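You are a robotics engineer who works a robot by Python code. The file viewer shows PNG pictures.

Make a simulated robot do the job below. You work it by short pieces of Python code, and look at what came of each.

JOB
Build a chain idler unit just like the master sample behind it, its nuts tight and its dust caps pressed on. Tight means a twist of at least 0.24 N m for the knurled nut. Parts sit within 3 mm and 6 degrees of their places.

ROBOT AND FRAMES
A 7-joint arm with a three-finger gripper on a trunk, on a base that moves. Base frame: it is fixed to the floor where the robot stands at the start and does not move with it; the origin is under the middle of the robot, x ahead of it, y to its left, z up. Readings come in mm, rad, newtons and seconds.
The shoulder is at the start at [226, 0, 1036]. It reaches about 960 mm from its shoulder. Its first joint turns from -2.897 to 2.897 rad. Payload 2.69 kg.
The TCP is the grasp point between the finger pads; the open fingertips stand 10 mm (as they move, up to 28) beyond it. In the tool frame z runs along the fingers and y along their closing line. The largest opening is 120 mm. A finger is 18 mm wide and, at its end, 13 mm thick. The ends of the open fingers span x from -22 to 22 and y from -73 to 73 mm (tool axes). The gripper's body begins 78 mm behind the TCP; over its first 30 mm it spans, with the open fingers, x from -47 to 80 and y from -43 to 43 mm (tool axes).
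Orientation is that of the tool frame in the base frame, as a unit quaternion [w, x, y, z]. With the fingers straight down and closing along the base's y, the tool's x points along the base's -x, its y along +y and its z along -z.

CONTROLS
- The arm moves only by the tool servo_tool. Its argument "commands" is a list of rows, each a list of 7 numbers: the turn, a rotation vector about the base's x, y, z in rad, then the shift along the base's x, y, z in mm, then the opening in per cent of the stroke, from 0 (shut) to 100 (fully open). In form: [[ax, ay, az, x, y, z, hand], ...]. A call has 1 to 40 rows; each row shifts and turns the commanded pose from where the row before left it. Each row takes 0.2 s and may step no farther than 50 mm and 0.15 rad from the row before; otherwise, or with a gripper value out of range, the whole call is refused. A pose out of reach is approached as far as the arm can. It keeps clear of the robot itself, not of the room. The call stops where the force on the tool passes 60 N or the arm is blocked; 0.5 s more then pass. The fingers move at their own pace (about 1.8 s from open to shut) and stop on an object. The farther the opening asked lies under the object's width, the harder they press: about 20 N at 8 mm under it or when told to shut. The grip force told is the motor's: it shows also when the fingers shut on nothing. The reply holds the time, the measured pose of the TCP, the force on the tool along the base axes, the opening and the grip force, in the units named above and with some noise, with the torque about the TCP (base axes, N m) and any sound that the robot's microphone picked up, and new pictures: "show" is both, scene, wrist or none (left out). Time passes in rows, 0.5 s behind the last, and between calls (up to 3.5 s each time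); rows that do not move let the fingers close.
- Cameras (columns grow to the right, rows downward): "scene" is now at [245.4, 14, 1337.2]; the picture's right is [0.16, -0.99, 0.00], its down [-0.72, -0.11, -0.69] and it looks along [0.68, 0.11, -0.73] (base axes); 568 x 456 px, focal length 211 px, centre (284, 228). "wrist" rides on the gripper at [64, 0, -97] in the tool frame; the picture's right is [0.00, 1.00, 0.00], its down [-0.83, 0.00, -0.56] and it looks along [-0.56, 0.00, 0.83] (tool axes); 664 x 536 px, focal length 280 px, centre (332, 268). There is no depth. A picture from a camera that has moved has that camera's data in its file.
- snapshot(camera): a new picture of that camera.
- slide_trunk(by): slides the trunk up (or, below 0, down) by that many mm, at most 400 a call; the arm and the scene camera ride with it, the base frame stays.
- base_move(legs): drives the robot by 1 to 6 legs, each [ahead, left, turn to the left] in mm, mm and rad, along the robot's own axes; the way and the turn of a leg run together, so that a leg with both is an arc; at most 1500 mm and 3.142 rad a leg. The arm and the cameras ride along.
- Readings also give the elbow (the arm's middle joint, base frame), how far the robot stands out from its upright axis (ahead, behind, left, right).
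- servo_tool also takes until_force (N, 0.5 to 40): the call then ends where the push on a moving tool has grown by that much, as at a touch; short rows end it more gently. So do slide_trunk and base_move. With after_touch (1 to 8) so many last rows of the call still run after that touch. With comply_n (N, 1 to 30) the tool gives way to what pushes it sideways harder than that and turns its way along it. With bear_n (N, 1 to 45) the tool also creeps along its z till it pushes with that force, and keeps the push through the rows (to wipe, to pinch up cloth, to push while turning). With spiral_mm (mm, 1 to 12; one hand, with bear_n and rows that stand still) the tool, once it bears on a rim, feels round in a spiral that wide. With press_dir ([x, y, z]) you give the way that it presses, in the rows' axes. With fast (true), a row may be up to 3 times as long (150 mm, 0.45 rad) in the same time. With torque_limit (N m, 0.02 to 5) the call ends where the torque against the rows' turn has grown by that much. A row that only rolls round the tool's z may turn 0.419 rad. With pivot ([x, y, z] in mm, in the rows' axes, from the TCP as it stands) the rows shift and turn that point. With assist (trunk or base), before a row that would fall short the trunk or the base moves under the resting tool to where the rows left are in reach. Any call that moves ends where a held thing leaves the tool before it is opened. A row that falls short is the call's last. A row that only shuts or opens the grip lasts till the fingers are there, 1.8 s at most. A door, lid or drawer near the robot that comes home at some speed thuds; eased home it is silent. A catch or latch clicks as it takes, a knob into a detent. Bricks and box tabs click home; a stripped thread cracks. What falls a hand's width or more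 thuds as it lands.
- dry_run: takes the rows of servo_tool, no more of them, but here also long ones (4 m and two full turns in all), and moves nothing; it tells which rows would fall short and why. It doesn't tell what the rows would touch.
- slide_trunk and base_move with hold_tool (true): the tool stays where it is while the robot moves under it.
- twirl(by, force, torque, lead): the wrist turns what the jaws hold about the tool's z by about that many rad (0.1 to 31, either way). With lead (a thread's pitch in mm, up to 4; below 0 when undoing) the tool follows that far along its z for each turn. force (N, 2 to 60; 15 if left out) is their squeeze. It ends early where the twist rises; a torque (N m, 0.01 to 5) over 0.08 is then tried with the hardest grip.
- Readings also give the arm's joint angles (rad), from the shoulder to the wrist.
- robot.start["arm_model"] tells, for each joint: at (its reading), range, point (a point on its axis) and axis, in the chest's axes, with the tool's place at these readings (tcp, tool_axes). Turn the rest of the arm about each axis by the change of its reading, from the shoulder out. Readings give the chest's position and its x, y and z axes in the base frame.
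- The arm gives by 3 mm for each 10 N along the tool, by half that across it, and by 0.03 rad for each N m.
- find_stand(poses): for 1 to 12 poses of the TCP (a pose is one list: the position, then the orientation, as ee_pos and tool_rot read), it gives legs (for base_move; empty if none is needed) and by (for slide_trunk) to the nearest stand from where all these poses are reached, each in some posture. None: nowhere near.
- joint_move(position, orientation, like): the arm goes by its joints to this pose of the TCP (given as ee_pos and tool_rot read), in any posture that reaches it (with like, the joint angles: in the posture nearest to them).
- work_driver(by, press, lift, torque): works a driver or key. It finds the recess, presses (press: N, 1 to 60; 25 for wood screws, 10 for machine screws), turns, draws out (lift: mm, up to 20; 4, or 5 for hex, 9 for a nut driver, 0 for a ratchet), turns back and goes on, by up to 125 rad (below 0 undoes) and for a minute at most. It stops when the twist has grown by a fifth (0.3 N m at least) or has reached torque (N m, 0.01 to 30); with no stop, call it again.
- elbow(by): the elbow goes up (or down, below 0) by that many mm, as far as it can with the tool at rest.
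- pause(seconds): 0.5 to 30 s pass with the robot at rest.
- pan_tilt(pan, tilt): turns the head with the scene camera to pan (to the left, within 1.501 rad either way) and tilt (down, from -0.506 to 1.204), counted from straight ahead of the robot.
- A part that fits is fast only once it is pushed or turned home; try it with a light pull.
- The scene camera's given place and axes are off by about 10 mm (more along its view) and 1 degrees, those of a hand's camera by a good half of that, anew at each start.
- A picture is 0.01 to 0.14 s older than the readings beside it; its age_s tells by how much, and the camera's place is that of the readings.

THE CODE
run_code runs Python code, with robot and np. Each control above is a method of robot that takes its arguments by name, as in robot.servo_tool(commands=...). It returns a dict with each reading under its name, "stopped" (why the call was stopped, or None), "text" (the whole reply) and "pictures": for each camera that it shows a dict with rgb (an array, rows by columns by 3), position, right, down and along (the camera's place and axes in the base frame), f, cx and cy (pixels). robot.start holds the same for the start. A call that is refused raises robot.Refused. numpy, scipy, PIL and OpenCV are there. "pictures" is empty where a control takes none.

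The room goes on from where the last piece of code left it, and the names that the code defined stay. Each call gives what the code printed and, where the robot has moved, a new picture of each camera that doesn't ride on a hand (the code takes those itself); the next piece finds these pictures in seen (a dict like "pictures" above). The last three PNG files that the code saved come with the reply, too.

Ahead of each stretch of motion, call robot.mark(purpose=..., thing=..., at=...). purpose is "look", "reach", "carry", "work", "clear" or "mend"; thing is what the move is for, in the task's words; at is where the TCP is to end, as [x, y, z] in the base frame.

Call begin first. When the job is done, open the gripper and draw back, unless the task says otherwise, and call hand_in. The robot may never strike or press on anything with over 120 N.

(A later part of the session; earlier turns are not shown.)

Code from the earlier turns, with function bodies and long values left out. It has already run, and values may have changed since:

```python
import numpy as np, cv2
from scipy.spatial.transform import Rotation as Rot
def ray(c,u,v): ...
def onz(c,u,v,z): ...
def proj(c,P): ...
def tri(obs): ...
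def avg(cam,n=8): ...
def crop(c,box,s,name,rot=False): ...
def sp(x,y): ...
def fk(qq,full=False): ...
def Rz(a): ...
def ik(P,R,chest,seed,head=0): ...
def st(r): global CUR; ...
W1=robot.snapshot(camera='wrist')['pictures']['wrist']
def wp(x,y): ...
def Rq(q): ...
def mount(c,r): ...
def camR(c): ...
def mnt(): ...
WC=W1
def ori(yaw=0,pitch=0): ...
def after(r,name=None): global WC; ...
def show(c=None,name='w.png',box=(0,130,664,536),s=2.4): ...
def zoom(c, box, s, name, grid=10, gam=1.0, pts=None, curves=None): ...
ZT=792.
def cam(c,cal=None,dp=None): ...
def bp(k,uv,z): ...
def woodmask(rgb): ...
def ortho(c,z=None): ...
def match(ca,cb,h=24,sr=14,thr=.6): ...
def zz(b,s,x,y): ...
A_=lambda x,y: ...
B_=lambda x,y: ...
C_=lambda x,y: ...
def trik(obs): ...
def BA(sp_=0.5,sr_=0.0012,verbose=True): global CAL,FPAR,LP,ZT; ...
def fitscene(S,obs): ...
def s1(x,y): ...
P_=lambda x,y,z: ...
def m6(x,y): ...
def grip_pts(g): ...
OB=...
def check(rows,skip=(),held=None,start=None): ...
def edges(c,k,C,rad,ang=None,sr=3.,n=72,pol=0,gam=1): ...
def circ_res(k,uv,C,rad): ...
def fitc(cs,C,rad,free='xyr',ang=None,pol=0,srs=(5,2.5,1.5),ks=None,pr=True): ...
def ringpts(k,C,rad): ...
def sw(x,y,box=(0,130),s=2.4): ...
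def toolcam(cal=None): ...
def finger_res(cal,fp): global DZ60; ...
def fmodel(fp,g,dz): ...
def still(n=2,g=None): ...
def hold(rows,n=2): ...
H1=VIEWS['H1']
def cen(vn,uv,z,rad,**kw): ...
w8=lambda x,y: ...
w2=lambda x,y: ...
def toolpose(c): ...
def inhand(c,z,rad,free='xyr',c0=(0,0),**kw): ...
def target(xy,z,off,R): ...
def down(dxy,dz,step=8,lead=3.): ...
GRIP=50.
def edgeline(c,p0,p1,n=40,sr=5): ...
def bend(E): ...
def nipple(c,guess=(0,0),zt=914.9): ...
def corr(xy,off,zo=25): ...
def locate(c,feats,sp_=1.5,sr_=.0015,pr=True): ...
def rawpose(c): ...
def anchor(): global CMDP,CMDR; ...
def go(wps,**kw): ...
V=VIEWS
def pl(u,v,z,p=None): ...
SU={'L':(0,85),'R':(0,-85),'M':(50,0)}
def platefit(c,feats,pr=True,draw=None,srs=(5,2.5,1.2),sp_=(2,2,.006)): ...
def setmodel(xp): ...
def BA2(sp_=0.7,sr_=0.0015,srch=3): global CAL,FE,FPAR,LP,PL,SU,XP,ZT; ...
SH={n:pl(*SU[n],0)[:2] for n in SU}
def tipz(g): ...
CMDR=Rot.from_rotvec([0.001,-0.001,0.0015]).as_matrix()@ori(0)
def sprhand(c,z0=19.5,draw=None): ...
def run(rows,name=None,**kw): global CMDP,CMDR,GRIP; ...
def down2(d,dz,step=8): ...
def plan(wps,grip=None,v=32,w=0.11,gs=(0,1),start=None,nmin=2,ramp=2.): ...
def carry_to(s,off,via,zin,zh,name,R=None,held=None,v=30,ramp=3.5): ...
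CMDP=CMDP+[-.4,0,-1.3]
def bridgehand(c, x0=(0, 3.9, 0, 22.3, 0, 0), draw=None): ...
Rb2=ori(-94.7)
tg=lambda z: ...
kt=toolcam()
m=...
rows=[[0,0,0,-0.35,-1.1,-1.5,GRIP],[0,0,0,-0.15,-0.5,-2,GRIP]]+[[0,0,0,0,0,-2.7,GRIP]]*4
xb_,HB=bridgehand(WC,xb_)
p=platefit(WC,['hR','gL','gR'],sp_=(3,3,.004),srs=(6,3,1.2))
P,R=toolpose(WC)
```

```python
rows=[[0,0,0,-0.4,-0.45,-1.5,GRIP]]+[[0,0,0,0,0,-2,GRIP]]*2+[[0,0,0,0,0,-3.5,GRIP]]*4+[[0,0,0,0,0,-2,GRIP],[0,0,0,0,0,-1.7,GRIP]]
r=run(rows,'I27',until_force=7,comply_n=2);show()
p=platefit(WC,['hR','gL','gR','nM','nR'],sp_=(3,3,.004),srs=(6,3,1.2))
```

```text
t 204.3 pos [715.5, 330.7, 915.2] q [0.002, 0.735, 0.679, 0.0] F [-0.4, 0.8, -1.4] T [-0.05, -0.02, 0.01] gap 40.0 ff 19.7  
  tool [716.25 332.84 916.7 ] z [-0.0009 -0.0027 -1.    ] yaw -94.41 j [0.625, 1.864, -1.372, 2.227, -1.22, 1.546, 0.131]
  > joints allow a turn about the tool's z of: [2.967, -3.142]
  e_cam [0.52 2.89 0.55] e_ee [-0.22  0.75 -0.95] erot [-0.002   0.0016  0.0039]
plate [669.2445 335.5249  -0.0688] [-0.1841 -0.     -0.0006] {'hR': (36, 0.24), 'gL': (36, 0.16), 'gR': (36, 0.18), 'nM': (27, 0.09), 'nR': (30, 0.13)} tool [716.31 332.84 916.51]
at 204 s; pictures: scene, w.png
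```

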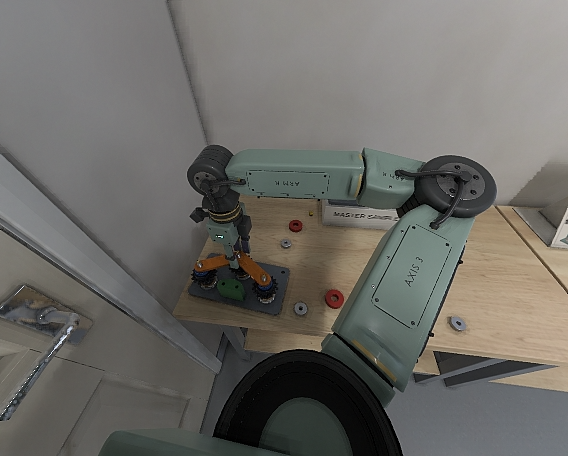

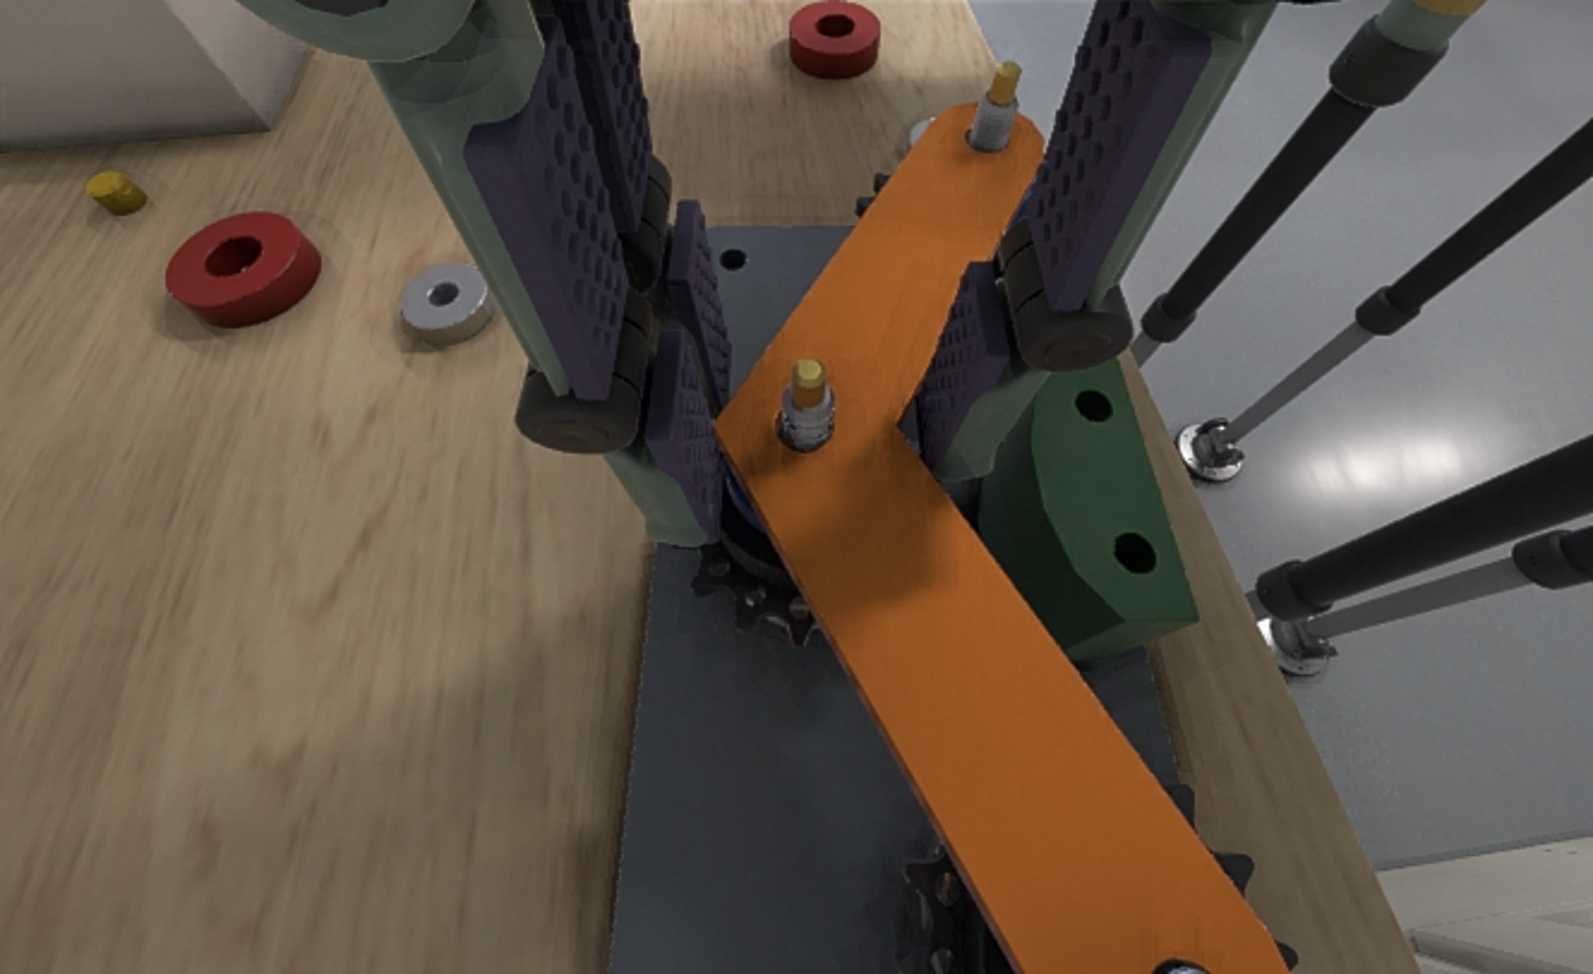

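```python
robot.mark(purpose='clear',thing='bridge',at=[716,332,955])
r=run([[0,0,0,0,0,-1.0,GRIP]]+still(1,52),'I28')
p=platefit(WC,['hR','gL','gR','nM','nR'],sp_=(3,3,.004),srs=(6,3,1.2))
kw_=cam(WC);print('bridge top z',fitc(WC,pl(*SU['M'],893.5,p),5.4,'z',ang=(10,170),srs=(2,1.2))[0])
n1,_=fitc([V['G2'],V['H8'],V['I28'],V['H4']],[849,226,811],5.5,'xyzr',srs=(5,2,1.2));fitc([V['G2']],n1[:3],17,'xyr',ang=(-120,30),srs=(5,2,1.2))
n2,_=fitc([V['I6'],V['H4'],H1,V['I10']],[642,154,811],5.5,'xyzr',srs=(5,2,1.2));fitc([V['I6']],n2[:3],17,'xyr',srs=(5,2,1.2))
n3,_=fitc([W1,V['G16']],[667,-232,n2[2]],n2[3],'xy',srs=(5,2,1.2))
k13=cam(V['H13']);print('door foot',bp(k13,sw(686,955),0))
def vline(obs):
    A=[];b=[]
    for k,uv in obs:
        o,d=ray(k,*uv);n=np.array([-d[1],d[0]]);n/=np.linalg.norm(n);A.append(n);b.append(n@o[:2])
    return np.linalg.lstsq(np.array(A),np.array(b),rcond=None)[0]
zoom(V['H13'],(400,0,664,130),5,'a.png',gam=.7);zoom(V['H1'],(450,0,664,130),5,'b.png',gam=.7)
zoom(V['I1'],(280,290,345,420),9,'w.png',gam=.7)
```

```text
t 204.9 pos [714.8, 331.2, 916.2] q [0.001, 0.735, 0.679, -0.001] F [-0.1, 0.0, 0.9] T [0.01, -0.02, -0.02] gap 51.6 ff 0.1  
  tool [714.99 331.44 914.46] z [-0.0004 -0.0018 -1.    ] yaw -94.58 j [0.625, 1.862, -1.375, 2.225, -1.222, 1.545, 0.131]
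  > joints allow a turn about the tool's z of: [2.967, -3.142]
  e_cam [-0.8   0.58 -0.64] e_ee [-1.    0.34  1.09] erot [-0.0006  0.0007 -0.0001]
plate [667.8033 334.3289  -0.0718] [0.5156 0.0009 0.0002] {'hR': (36, 0.14), 'gL': (36, 0.15), 'gR': (36, 0.11), 'nM': (30, 0.34), 'nR': (34, 0.15)} tool [714.98 331.53 914.92]
circle [717.72 330.74 892.95   5.4 ] n 56 mad 0.14
bridge top z [717.71640828 330.74091979 892.9481329    5.4       ]
circle [850.74 223.4  807.83   5.47] n 199 mad 0.19
circle [850.67 222.98 807.83  15.91] n 72 mad 0.23
circle [642.46 154.3  811.23   5.72] n 257 mad 0.21
circle [642.32 154.89 811.23  15.81] n 68 mad 0.18
circle [ 666.64 -230.62  811.23    5.72] n 132 mad 0.28
door foot [449.66881905 550.02935897   0.        ]
at 205 s; pictures: scene, a.png, b.png, w.png
```

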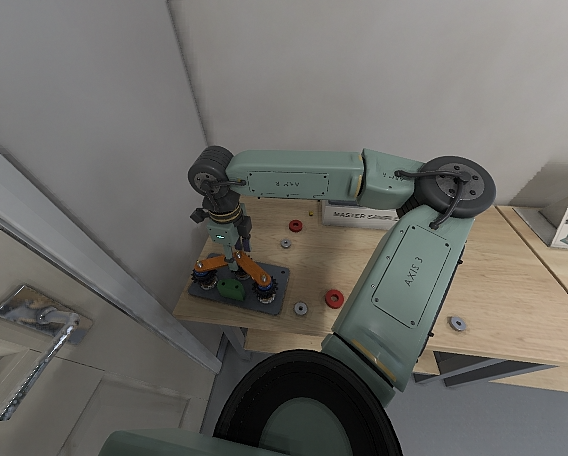

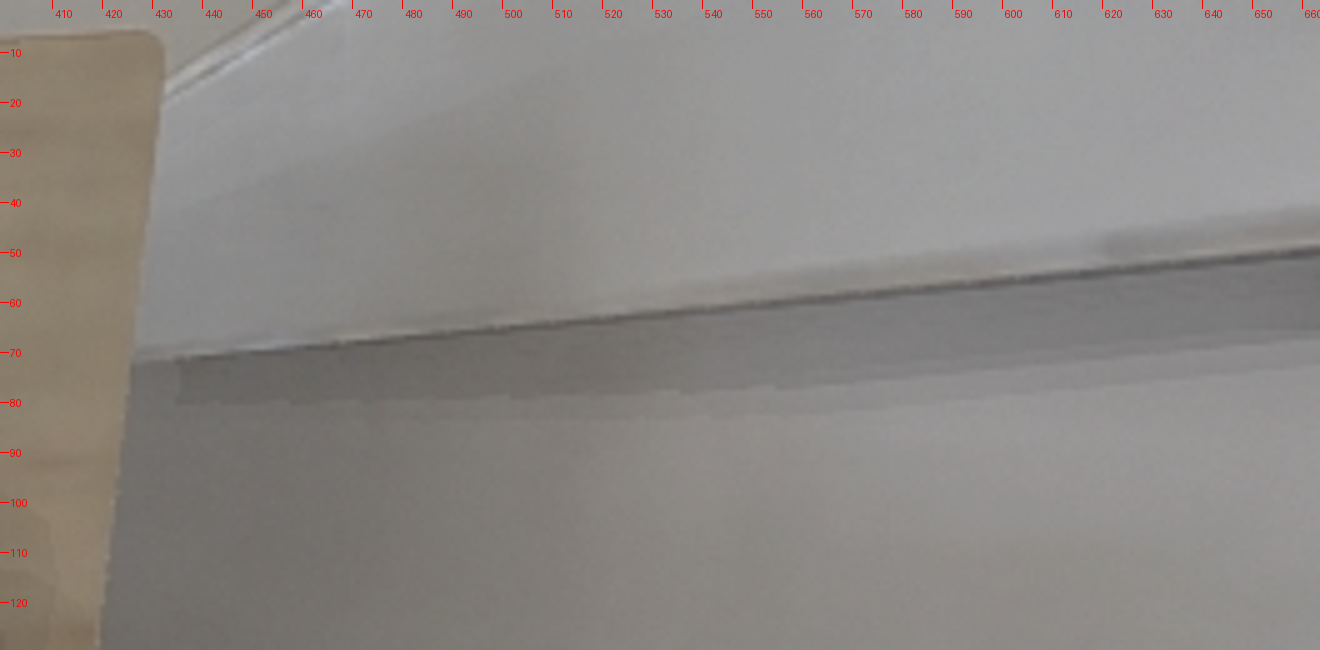

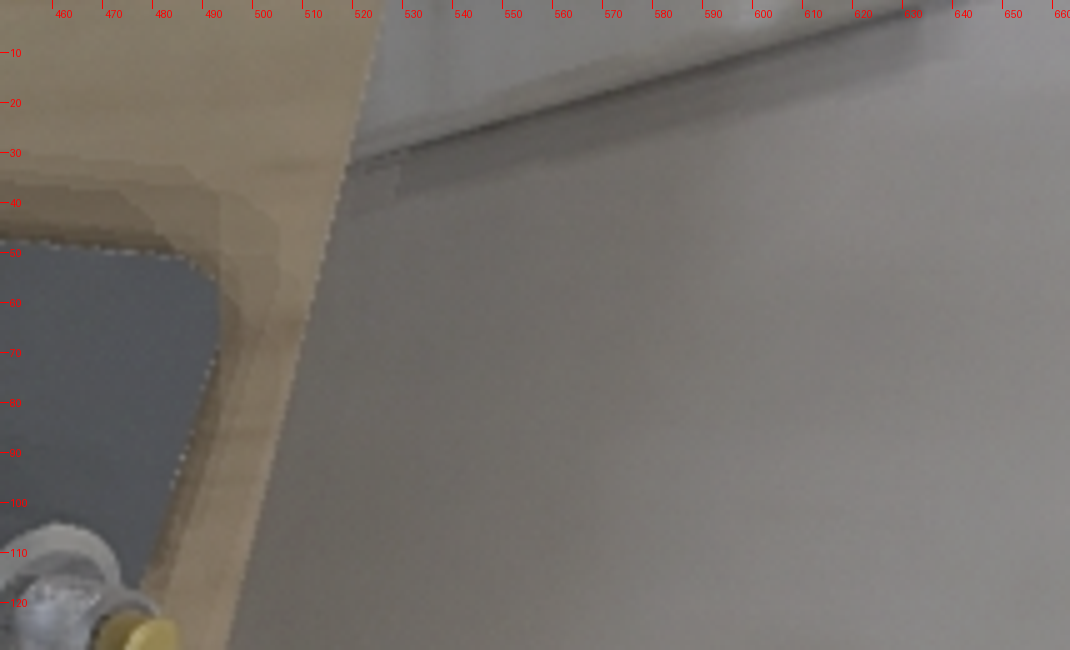

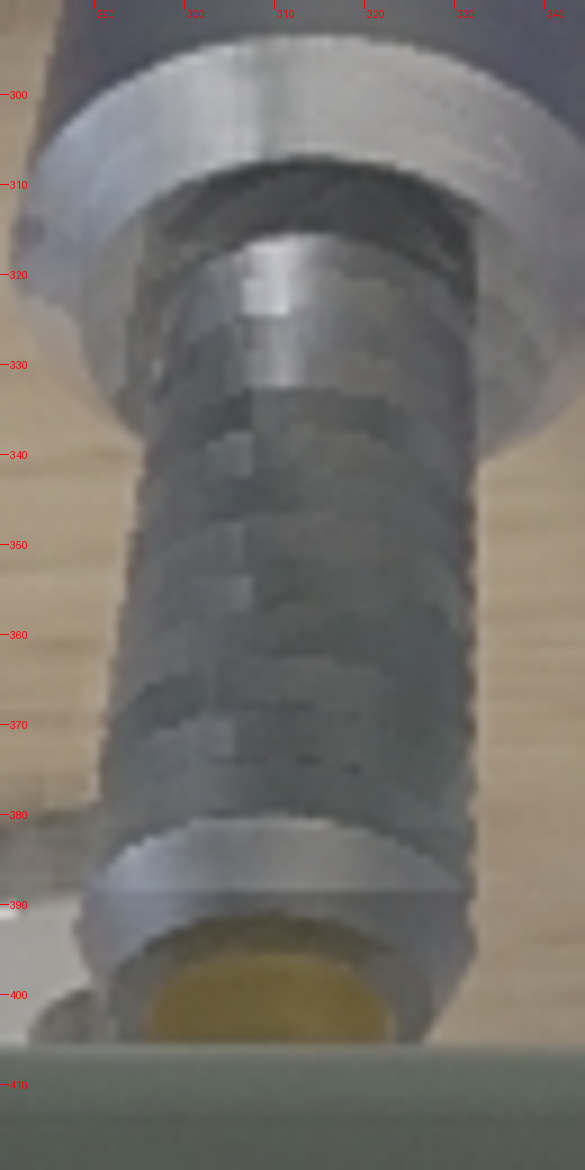

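```python
print('trim',vline([(k13,(661.5,49.7)),(cam(H1),(575.5,18.5))]))
for v in ('G2','H4','H15','H6'): n1,_=fitc([V[v]],[849,226,811.2],15.9,'xy',ang=(-90,60),srs=(5,2,1.2));n1,_=fitc([V[v]],n1[:3],5.7,'xy',srs=(2,1.2))
n1,_=fitc([V['G2']],n1[:3],5.7,'xy',srs=(3,1.2))
zoom(V['G2'],(50,80,180,190),8,'a.png',gam=.7,curves=[ringpts(cam(V['G2']),n1,5.7),ringpts(cam(V['G2']),n1,15.9),ringpts(cam(V['G2']),[n1[0],n1[1],ZT],15.9)])
# stud heights from a close side view
c=V['I14'];k=cam(c);pp=c['PL']
zoom(c,(470,250,610,360),8,'w.png',gam=.7,curves=[ringpts(k,pl(*SU['M'],z,pp),rr) for z,rr in ((905,5),(906.5,3.6),(906.5,3),(915.1,3),(885.3,7.3))])
```

```text
trim [604.15618428 564.48962692]
circle [849.69 225.62 811.2   15.9 ] n 67 mad 0.17
circle [850.11 225.27 811.2    5.7 ] n 55 mad 0.22
circle [849.31 226.33 811.2   15.9 ] n 72 mad 0.13
circle [850.07 225.85 811.2    5.7 ] n 72 mad 0.26
circle [848.84 224.84 811.2   15.9 ] n 72 mad 0.17
circle [849.47 225.12 811.2    5.7 ] n 66 mad 0.3
circle [848.46 226.34 811.2   15.9 ] n 72 mad 0.22
circle [848.9  226.52 811.2    5.7 ] n 72 mad 0.18
circle [850.04 225.46 811.2    5.7 ] n 48 mad 0.34
at 205 s; pictures: a.png, w.png
```

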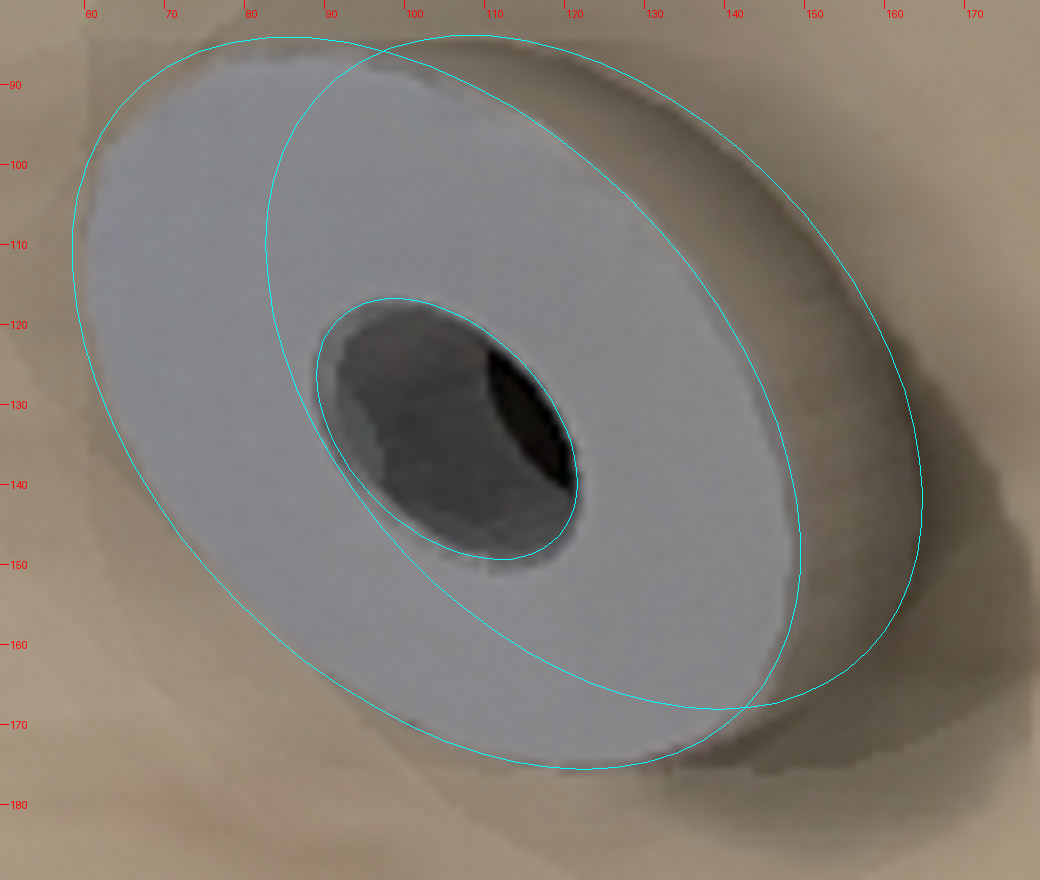

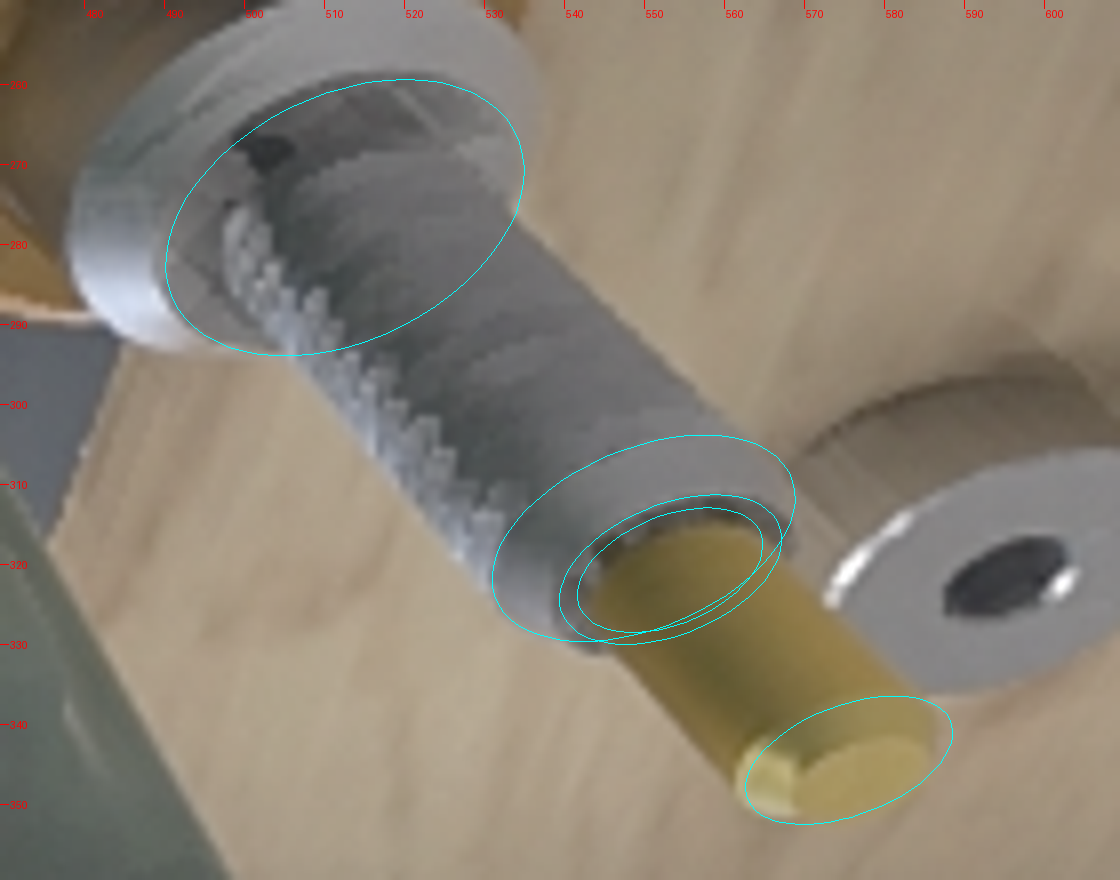

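```python
n1=np.array([849.5,225.7,811.2]);OB['nut1']=(n1[0],n1[1],16,811.2)
for t in np.linspace(0,1,7):
    for s in (-1,1): OB['br%d_%.2f'%(s,t)]=(*pl(50*(1-t),85*t*s,0)[:2],16,893)
CMDP=CMDP+[0.8,-1.2,0]
rows=go([((CMDP[0],CMDP[1],955),None),((785,280,950),ori(-55)),((n1[0]-1,n1[1]+1,875),ori(-15)),((n1[0],n1[1],831.5),None)],grip=46,w=.13)
check(rows,skip=['nut1']+[n for n in OB if n.startswith('br')])
robot.mark(purpose='reach',thing='knurled nut',at=[850,226,831])
r=run(hold(rows,1)+still(1,18)+still(2,18),'G18');show()
def nuthand(c,z0=21,draw=None,free='xyz'):
    x=inhand(c,z0,15.9,'xy',ang=(130,230),srs=(6,3,1.2),pr=False)
    x=inhand(c,z0,15.9,free,c0=x[:2],ang=(80,280),srs=(2,1.2));y=inhand(c,x[2],5.8,'xyr',c0=x[:2],srs=(2,1.2))
    if draw: zoom(c,(270,175,380,275),8,draw,gam=.7,curves=[ringpts(toolcam(),x,15.9),ringpts(toolcam(),y,y[3])])
    return x
a=nuthand(WC,draw='a.png')
```

```text
rows 16 clear [((3.4, 15), 'table'), ((7.0, 0), 'blM'), ((10.5, 1), 'shM'), ((18.1, 0), 'buM'), ((19.5, 0), 'hubM')] every row is in reach
t 209.6 pos [850.0, 226.6, 831.6] q [-0.002, 0.129, 0.992, 0.0] F [0.3, 0.5, 0.1] T [-0.05, -0.01, 0.0] gap 30.8 ff 20.0  
  tool [849.61 226.53 831.26] z [-0.0027  0.0012 -1.    ] yaw -14.84 j [0.801, 1.574, -1.501, 1.977, -1.536, 1.635, -1.705]
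  > mean force: [-0.21, 0.07, -0.16]
  > joints allow a turn about the tool's z of: [4.712, -1.222]
  e_cam [ 0.11  0.83 -0.24] e_ee [0.5 0.9 0.1] erot [0.0013 0.0027 0.0028]
circle [-0.86 -0.05 21.09 15.9 ] n 72 mad 0.22
circle [-0.7   0.04 21.09  5.55] n 70 mad 0.29
at 210 s; pictures: scene, w.png, a.png
```

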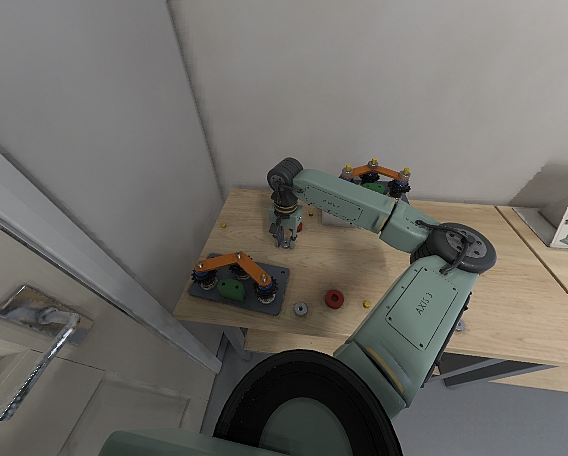

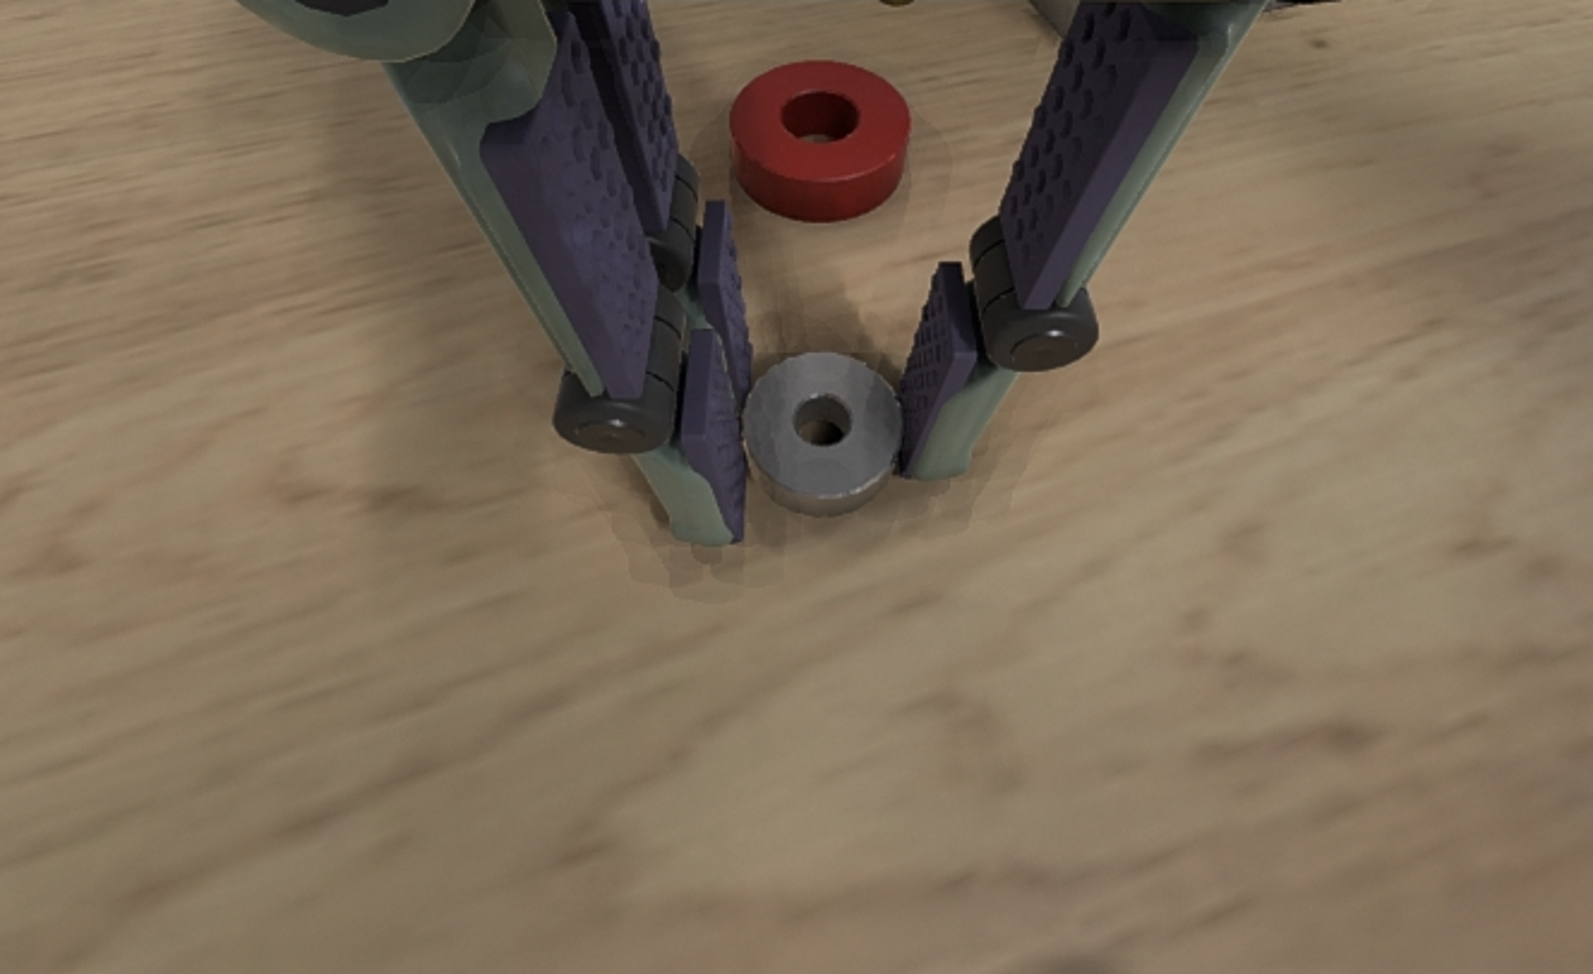

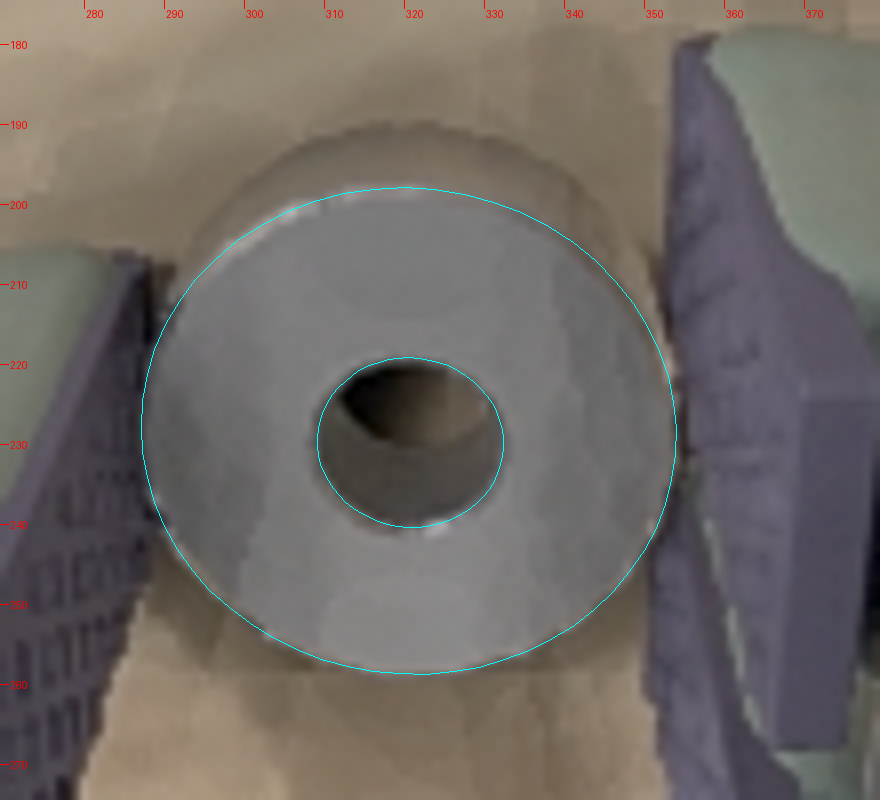

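```python
del OB['nut1']
robot.mark(purpose='carry',thing='knurled nut',at=[720,331,939])
r=carry_to('M',a,[((CMDP[0]-2,CMDP[1]+1,862),None),((770,290,965),ori(-4))],968,953,'H18',held=(16,33));show()
an=nuthand(WC,21.1,free='xy')
p=platefit(WC,['hL','hR','nL','nR','gL','gR'])
d=corr(pl(*SU['M'],0,p)[:2],an,33);print(d)
```

```text
rows 12 clear [((1.1, 0), 'table')] every row is in reach
t 212.5 pos [718.5, 330.9, 952.9] q [0.0, 0.0, 1.0, -0.001] F [0.1, 0.5, -1.5] T [0.05, -0.03, -0.04] gap 30.8 ff 20.1  
  tool [718.53 330.71 952.29] z [-0.0011 -0.0045 -1.    ] yaw -0.0 j [0.604, 1.82, -1.262, 2.176, -1.187, 1.676, -1.511]
  > mean force: [0.37, 0.44, -0.56]
  > joints allow a turn about the tool's z of: [4.538, -1.571]
  e_cam [-1.02 -0.   -0.71] e_ee [-1.06  0.19 -0.1 ] erot [-0.0045  0.0011 -0.    ]
circle [-0.78  0.01 21.1  15.9 ] n 68 mad 0.14
circle [-1.08 -0.1  21.1   5.85] n 62 mad 0.12
plate [669.4543 333.9256  -0.0706] [0.0517 0.0003 0.0002] {'hL': (36, 0.11), 'hR': (36, 0.12), 'nL': (36, 0.15), 'nR': (33, 0.11), 'gL': (36, 0.5), 'gR': (33, 0.24)} tool [718.52 330.74 952.33]
[ 0.11242426 -0.20894787]
at 213 s; pictures: scene, w.png
```

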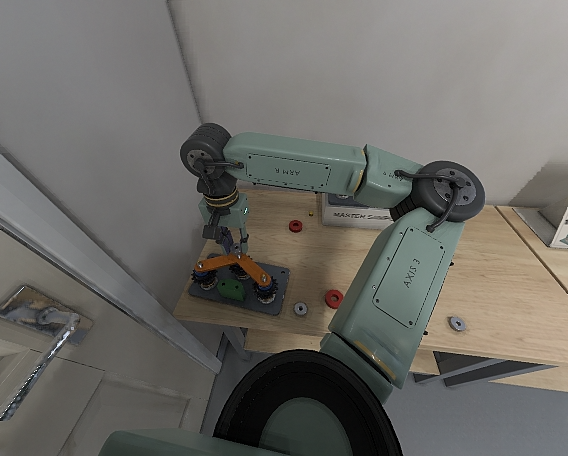

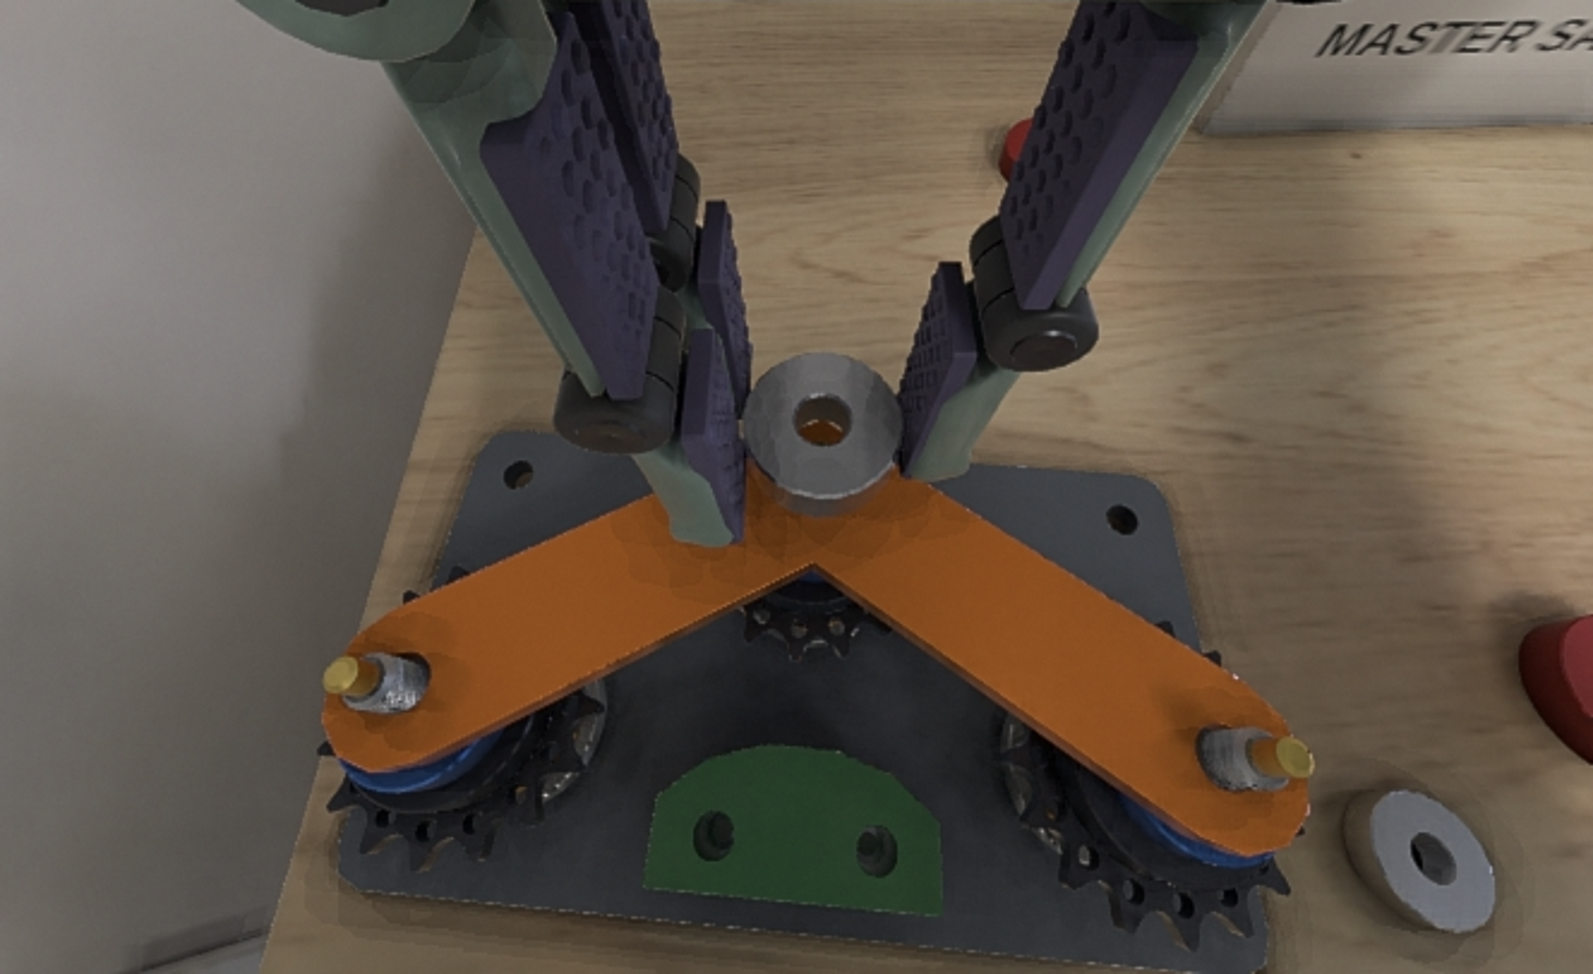

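```python
rows=[[0.002,0,0,0.1,-0.2,-3,GRIP]]+[[0,0,0,0,0,-3,GRIP]]*2+[[0,0,0,0,0,-1.2,GRIP]]*8
r=run(rows,'N1',until_force=4);show()
an=nuthand(WC,21.1);p=platefit(WC,['hL','hR','nL','nR','gL','gR','nM']);print(nipple(WC),corr(pl(*SU['M'],0,p)[:2],an,33))
```

```text
t 215.2 pos [718.5, 331.8, 939.9] q [0.0, 0.0, 1.0, -0.001] F [1.1, 0.1, -0.4] T [0.02, 0.01, 0.02] gap 30.8 ff 19.9 STOP stopped in row 11: the force on the tool changed by as much as was asked; the commanded pose now lies on the row's line, as far along as the tool got
  tool [718.24 331.39 940.39] z [-0.0011 -0.0037 -1.    ] yaw 0.01 j [0.602, 1.806, -1.288, 2.192, -1.211, 1.658, -1.504]
  > joints allow a turn about the tool's z of: [4.538, -1.571]
  > stopped in row 11: the force on the tool changed by as much as was asked; the commanded pose now lies on the row's line, as far along as the tool got
  e_cam [-1.21  0.86  6.07] e_ee [-0.95  1.27  5.58] erot [-0.0046  0.0008  0.0001]
circle [-0.7   0.   20.93 15.9 ] n 68 mad 0.19
circle [-0.58 -0.17 20.93  5.53] n 64 mad 0.19
plate [669.8856 334.1042  -0.0706] [-0.1742  0.0004  0.0001] {'hL': (36, 0.14), 'hR': (36, 0.09), 'nL': (36, 0.17), 'nR': (36, 0.11), 'gL': (33, 0.29), 'gR': (32, 0.34), 'nM': (21, 0.78)} tool [718.22 331.43 940.2 ]
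circle [-1.28 -0.26 25.6   3.  ] n 62 mad 0.34
[-1.2820097  -0.26341255 25.60197065  3.        ] [ 0.91940176 -0.75284504]
at 215 s; pictures: scene, w.png
```

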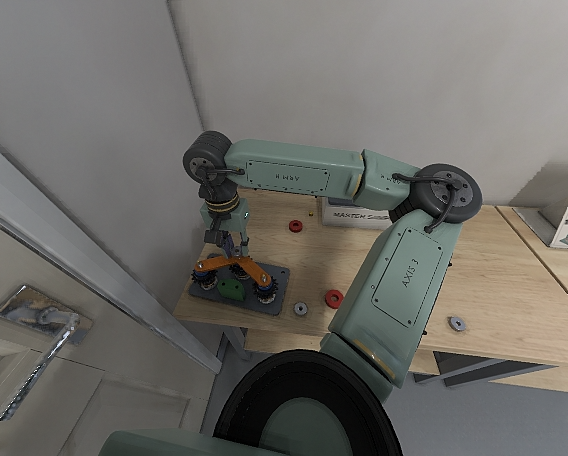

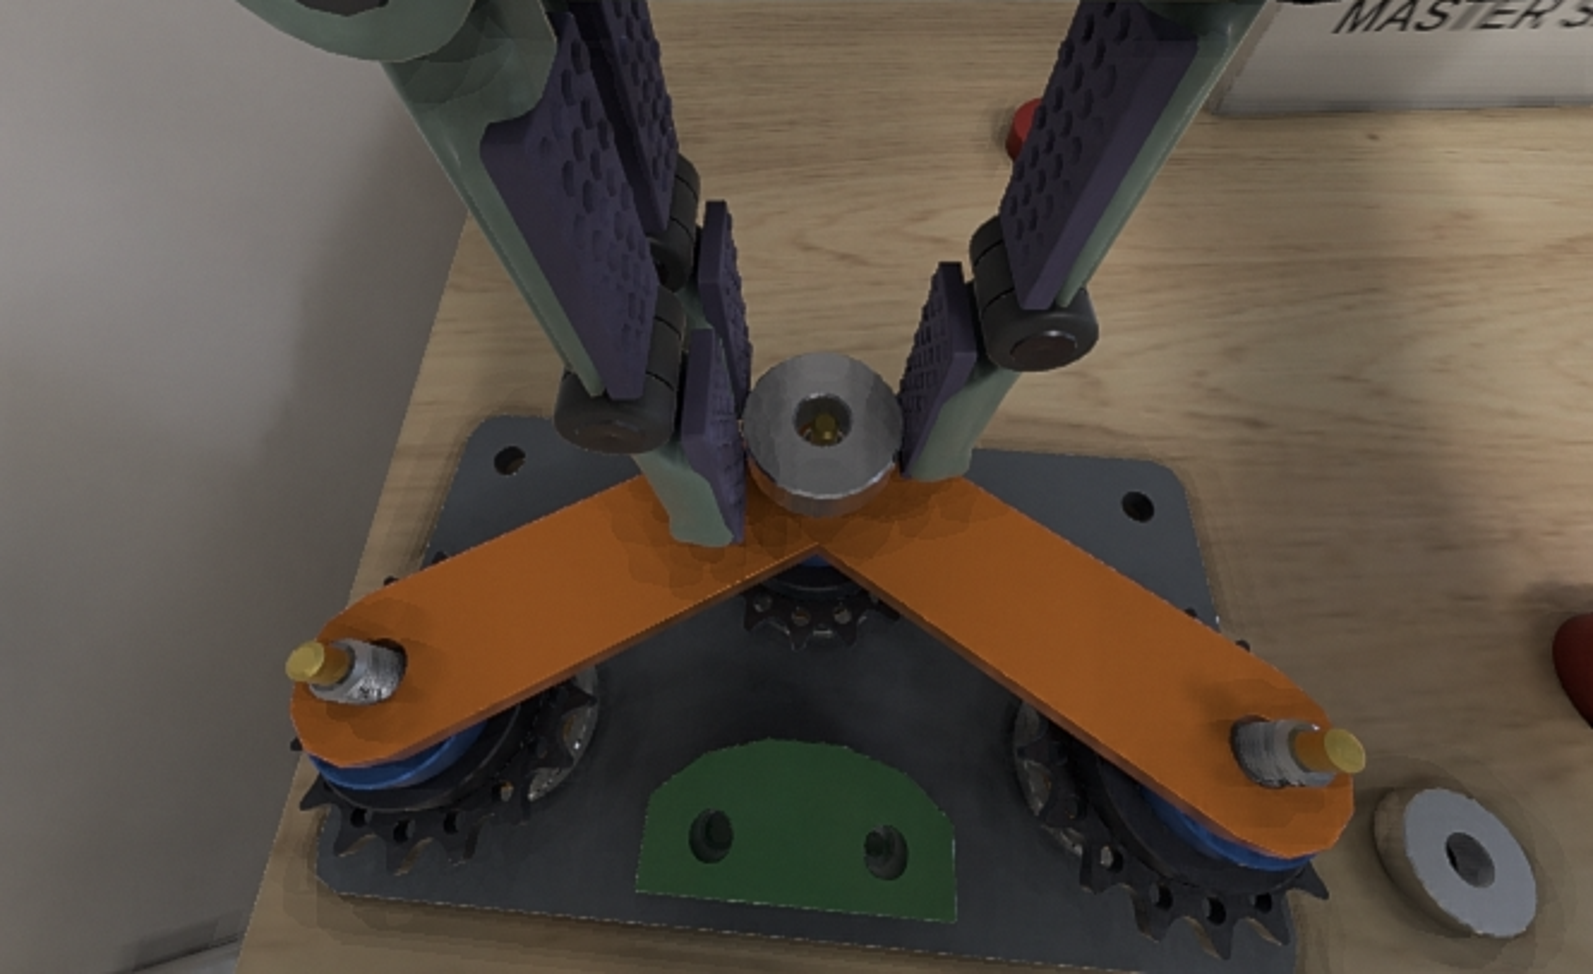

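```python
robot.mark(purpose='work',thing='knurled nut',at=[720,331,926])
def rolls(total,step=0.35):
    n=int(np.ceil(total/step));ax=CMDR[:,2]
    return [[*map(float,ax*total/n),0,0,0,GRIP] for _ in range(n)]
rows=[[0,0,0,1.1,-0.6,-1.2,GRIP]]+rolls(4.1)
r=run(rows,'N2',bear_n=4,torque_limit=0.2);show()
an=nuthand(WC,21.1)
```

```text
t 218.3 pos [719.3, 331.8, 932.5] q [0.004, 0.886, -0.463, -0.001] F [0.0, -0.2, 3.0] T [-0.01, 0.02, 0.0] gap 30.8 ff 19.8  
  tool [720.06 331.96 932.29] z [-0.0054 -0.0069 -1.    ] yaw 124.83 j [0.677, 2.182, -1.478, 2.197, -1.009, 1.299, 2.429]
  > joints allow a turn about the tool's z of: [0.524, -5.585]
  e_cam [ 0.59  0.96 -6.65] e_ee [-0.17  0.8  -6.44] erot [-0.0032  0.0043 -0.0045]
circle [-1.56 -0.12 22.22 15.9 ] n 71 mad 0.33
circle [-1.6  -0.08 22.22  5.91] n 72 mad 0.09
at 218 s; pictures: scene, w.png
```

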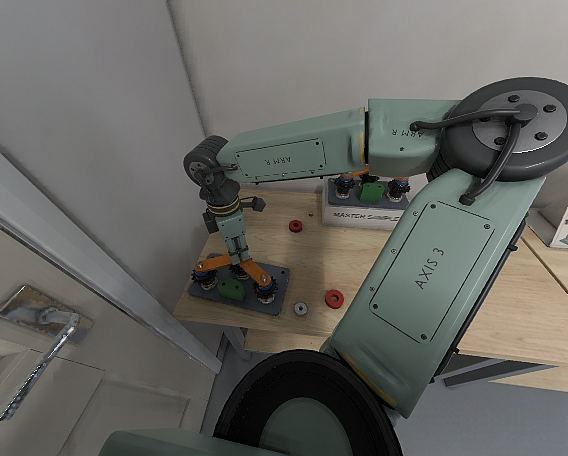

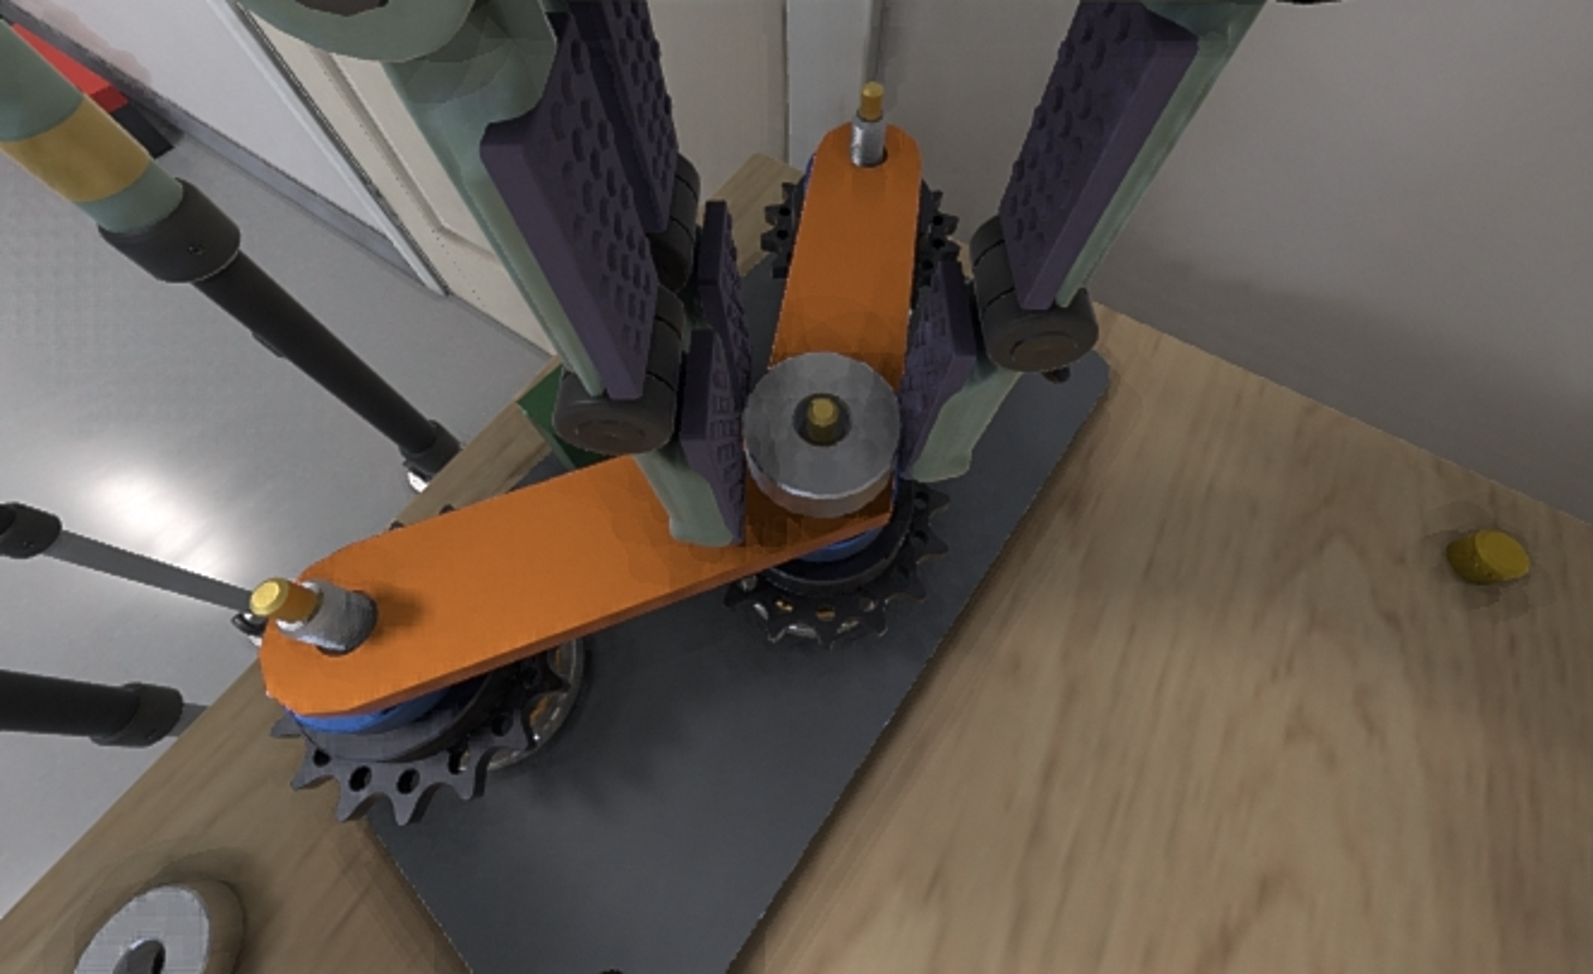

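```python
p=platefit(WC,['nL','nR','nM'],sp_=(3,3,.004),srs=(6,3,1.2));print('nut top',toolpose(WC)[0][2]-21.1)
def twirl(name,**kw):
    global GRIP
    r=robot.twirl(**kw);after(r,name);anchor();GRIP=r['finger_gap']/1.2;return r
r=twirl('N3',by=12.5,lead=1.5,torque=0.35);show()
an=nuthand(WC,21.1);print(nipple(WC))
```

```text
plate [669.974  335.7019  -0.0744] [-0.645  -0.0004 -0.0002] {'nL': (34, 0.17), 'nR': (29, 0.22), 'nM': (32, 0.18)} tool [720.08 331.91 931.62]
nut top 910.5166417738998
t 274.1 pos [718.7, 331.3, 933.4] q [-0.001, 0.902, -0.431, -0.001] F [-0.6, 1.0, 0.9] T [0.04, 0.0, 0.01] gap 47.3 ff 0.0  
  tool [719.57 332.46 933.67] z [-0.0037  0.0033 -1.    ] yaw 129.01 j [0.684, 2.159, -1.459, 2.201, -1.021, 1.312, 2.367]
  > mean force: [-0.1, 0.12, 0.13]
  > fingers rolled: 12.497
  > strokes: 5
circle [-0.92 -0.14 26.5  15.9 ] n 71 mad 0.25
circle [-1.17 -0.16 26.5   5.91] n 71 mad 0.11
circle [-0.07 -0.13 19.07  3.  ] n 70 mad 0.13
[-0.06527184 -0.13351045 19.06696934  3.        ]
at 274 s; pictures: scene, w.png
```

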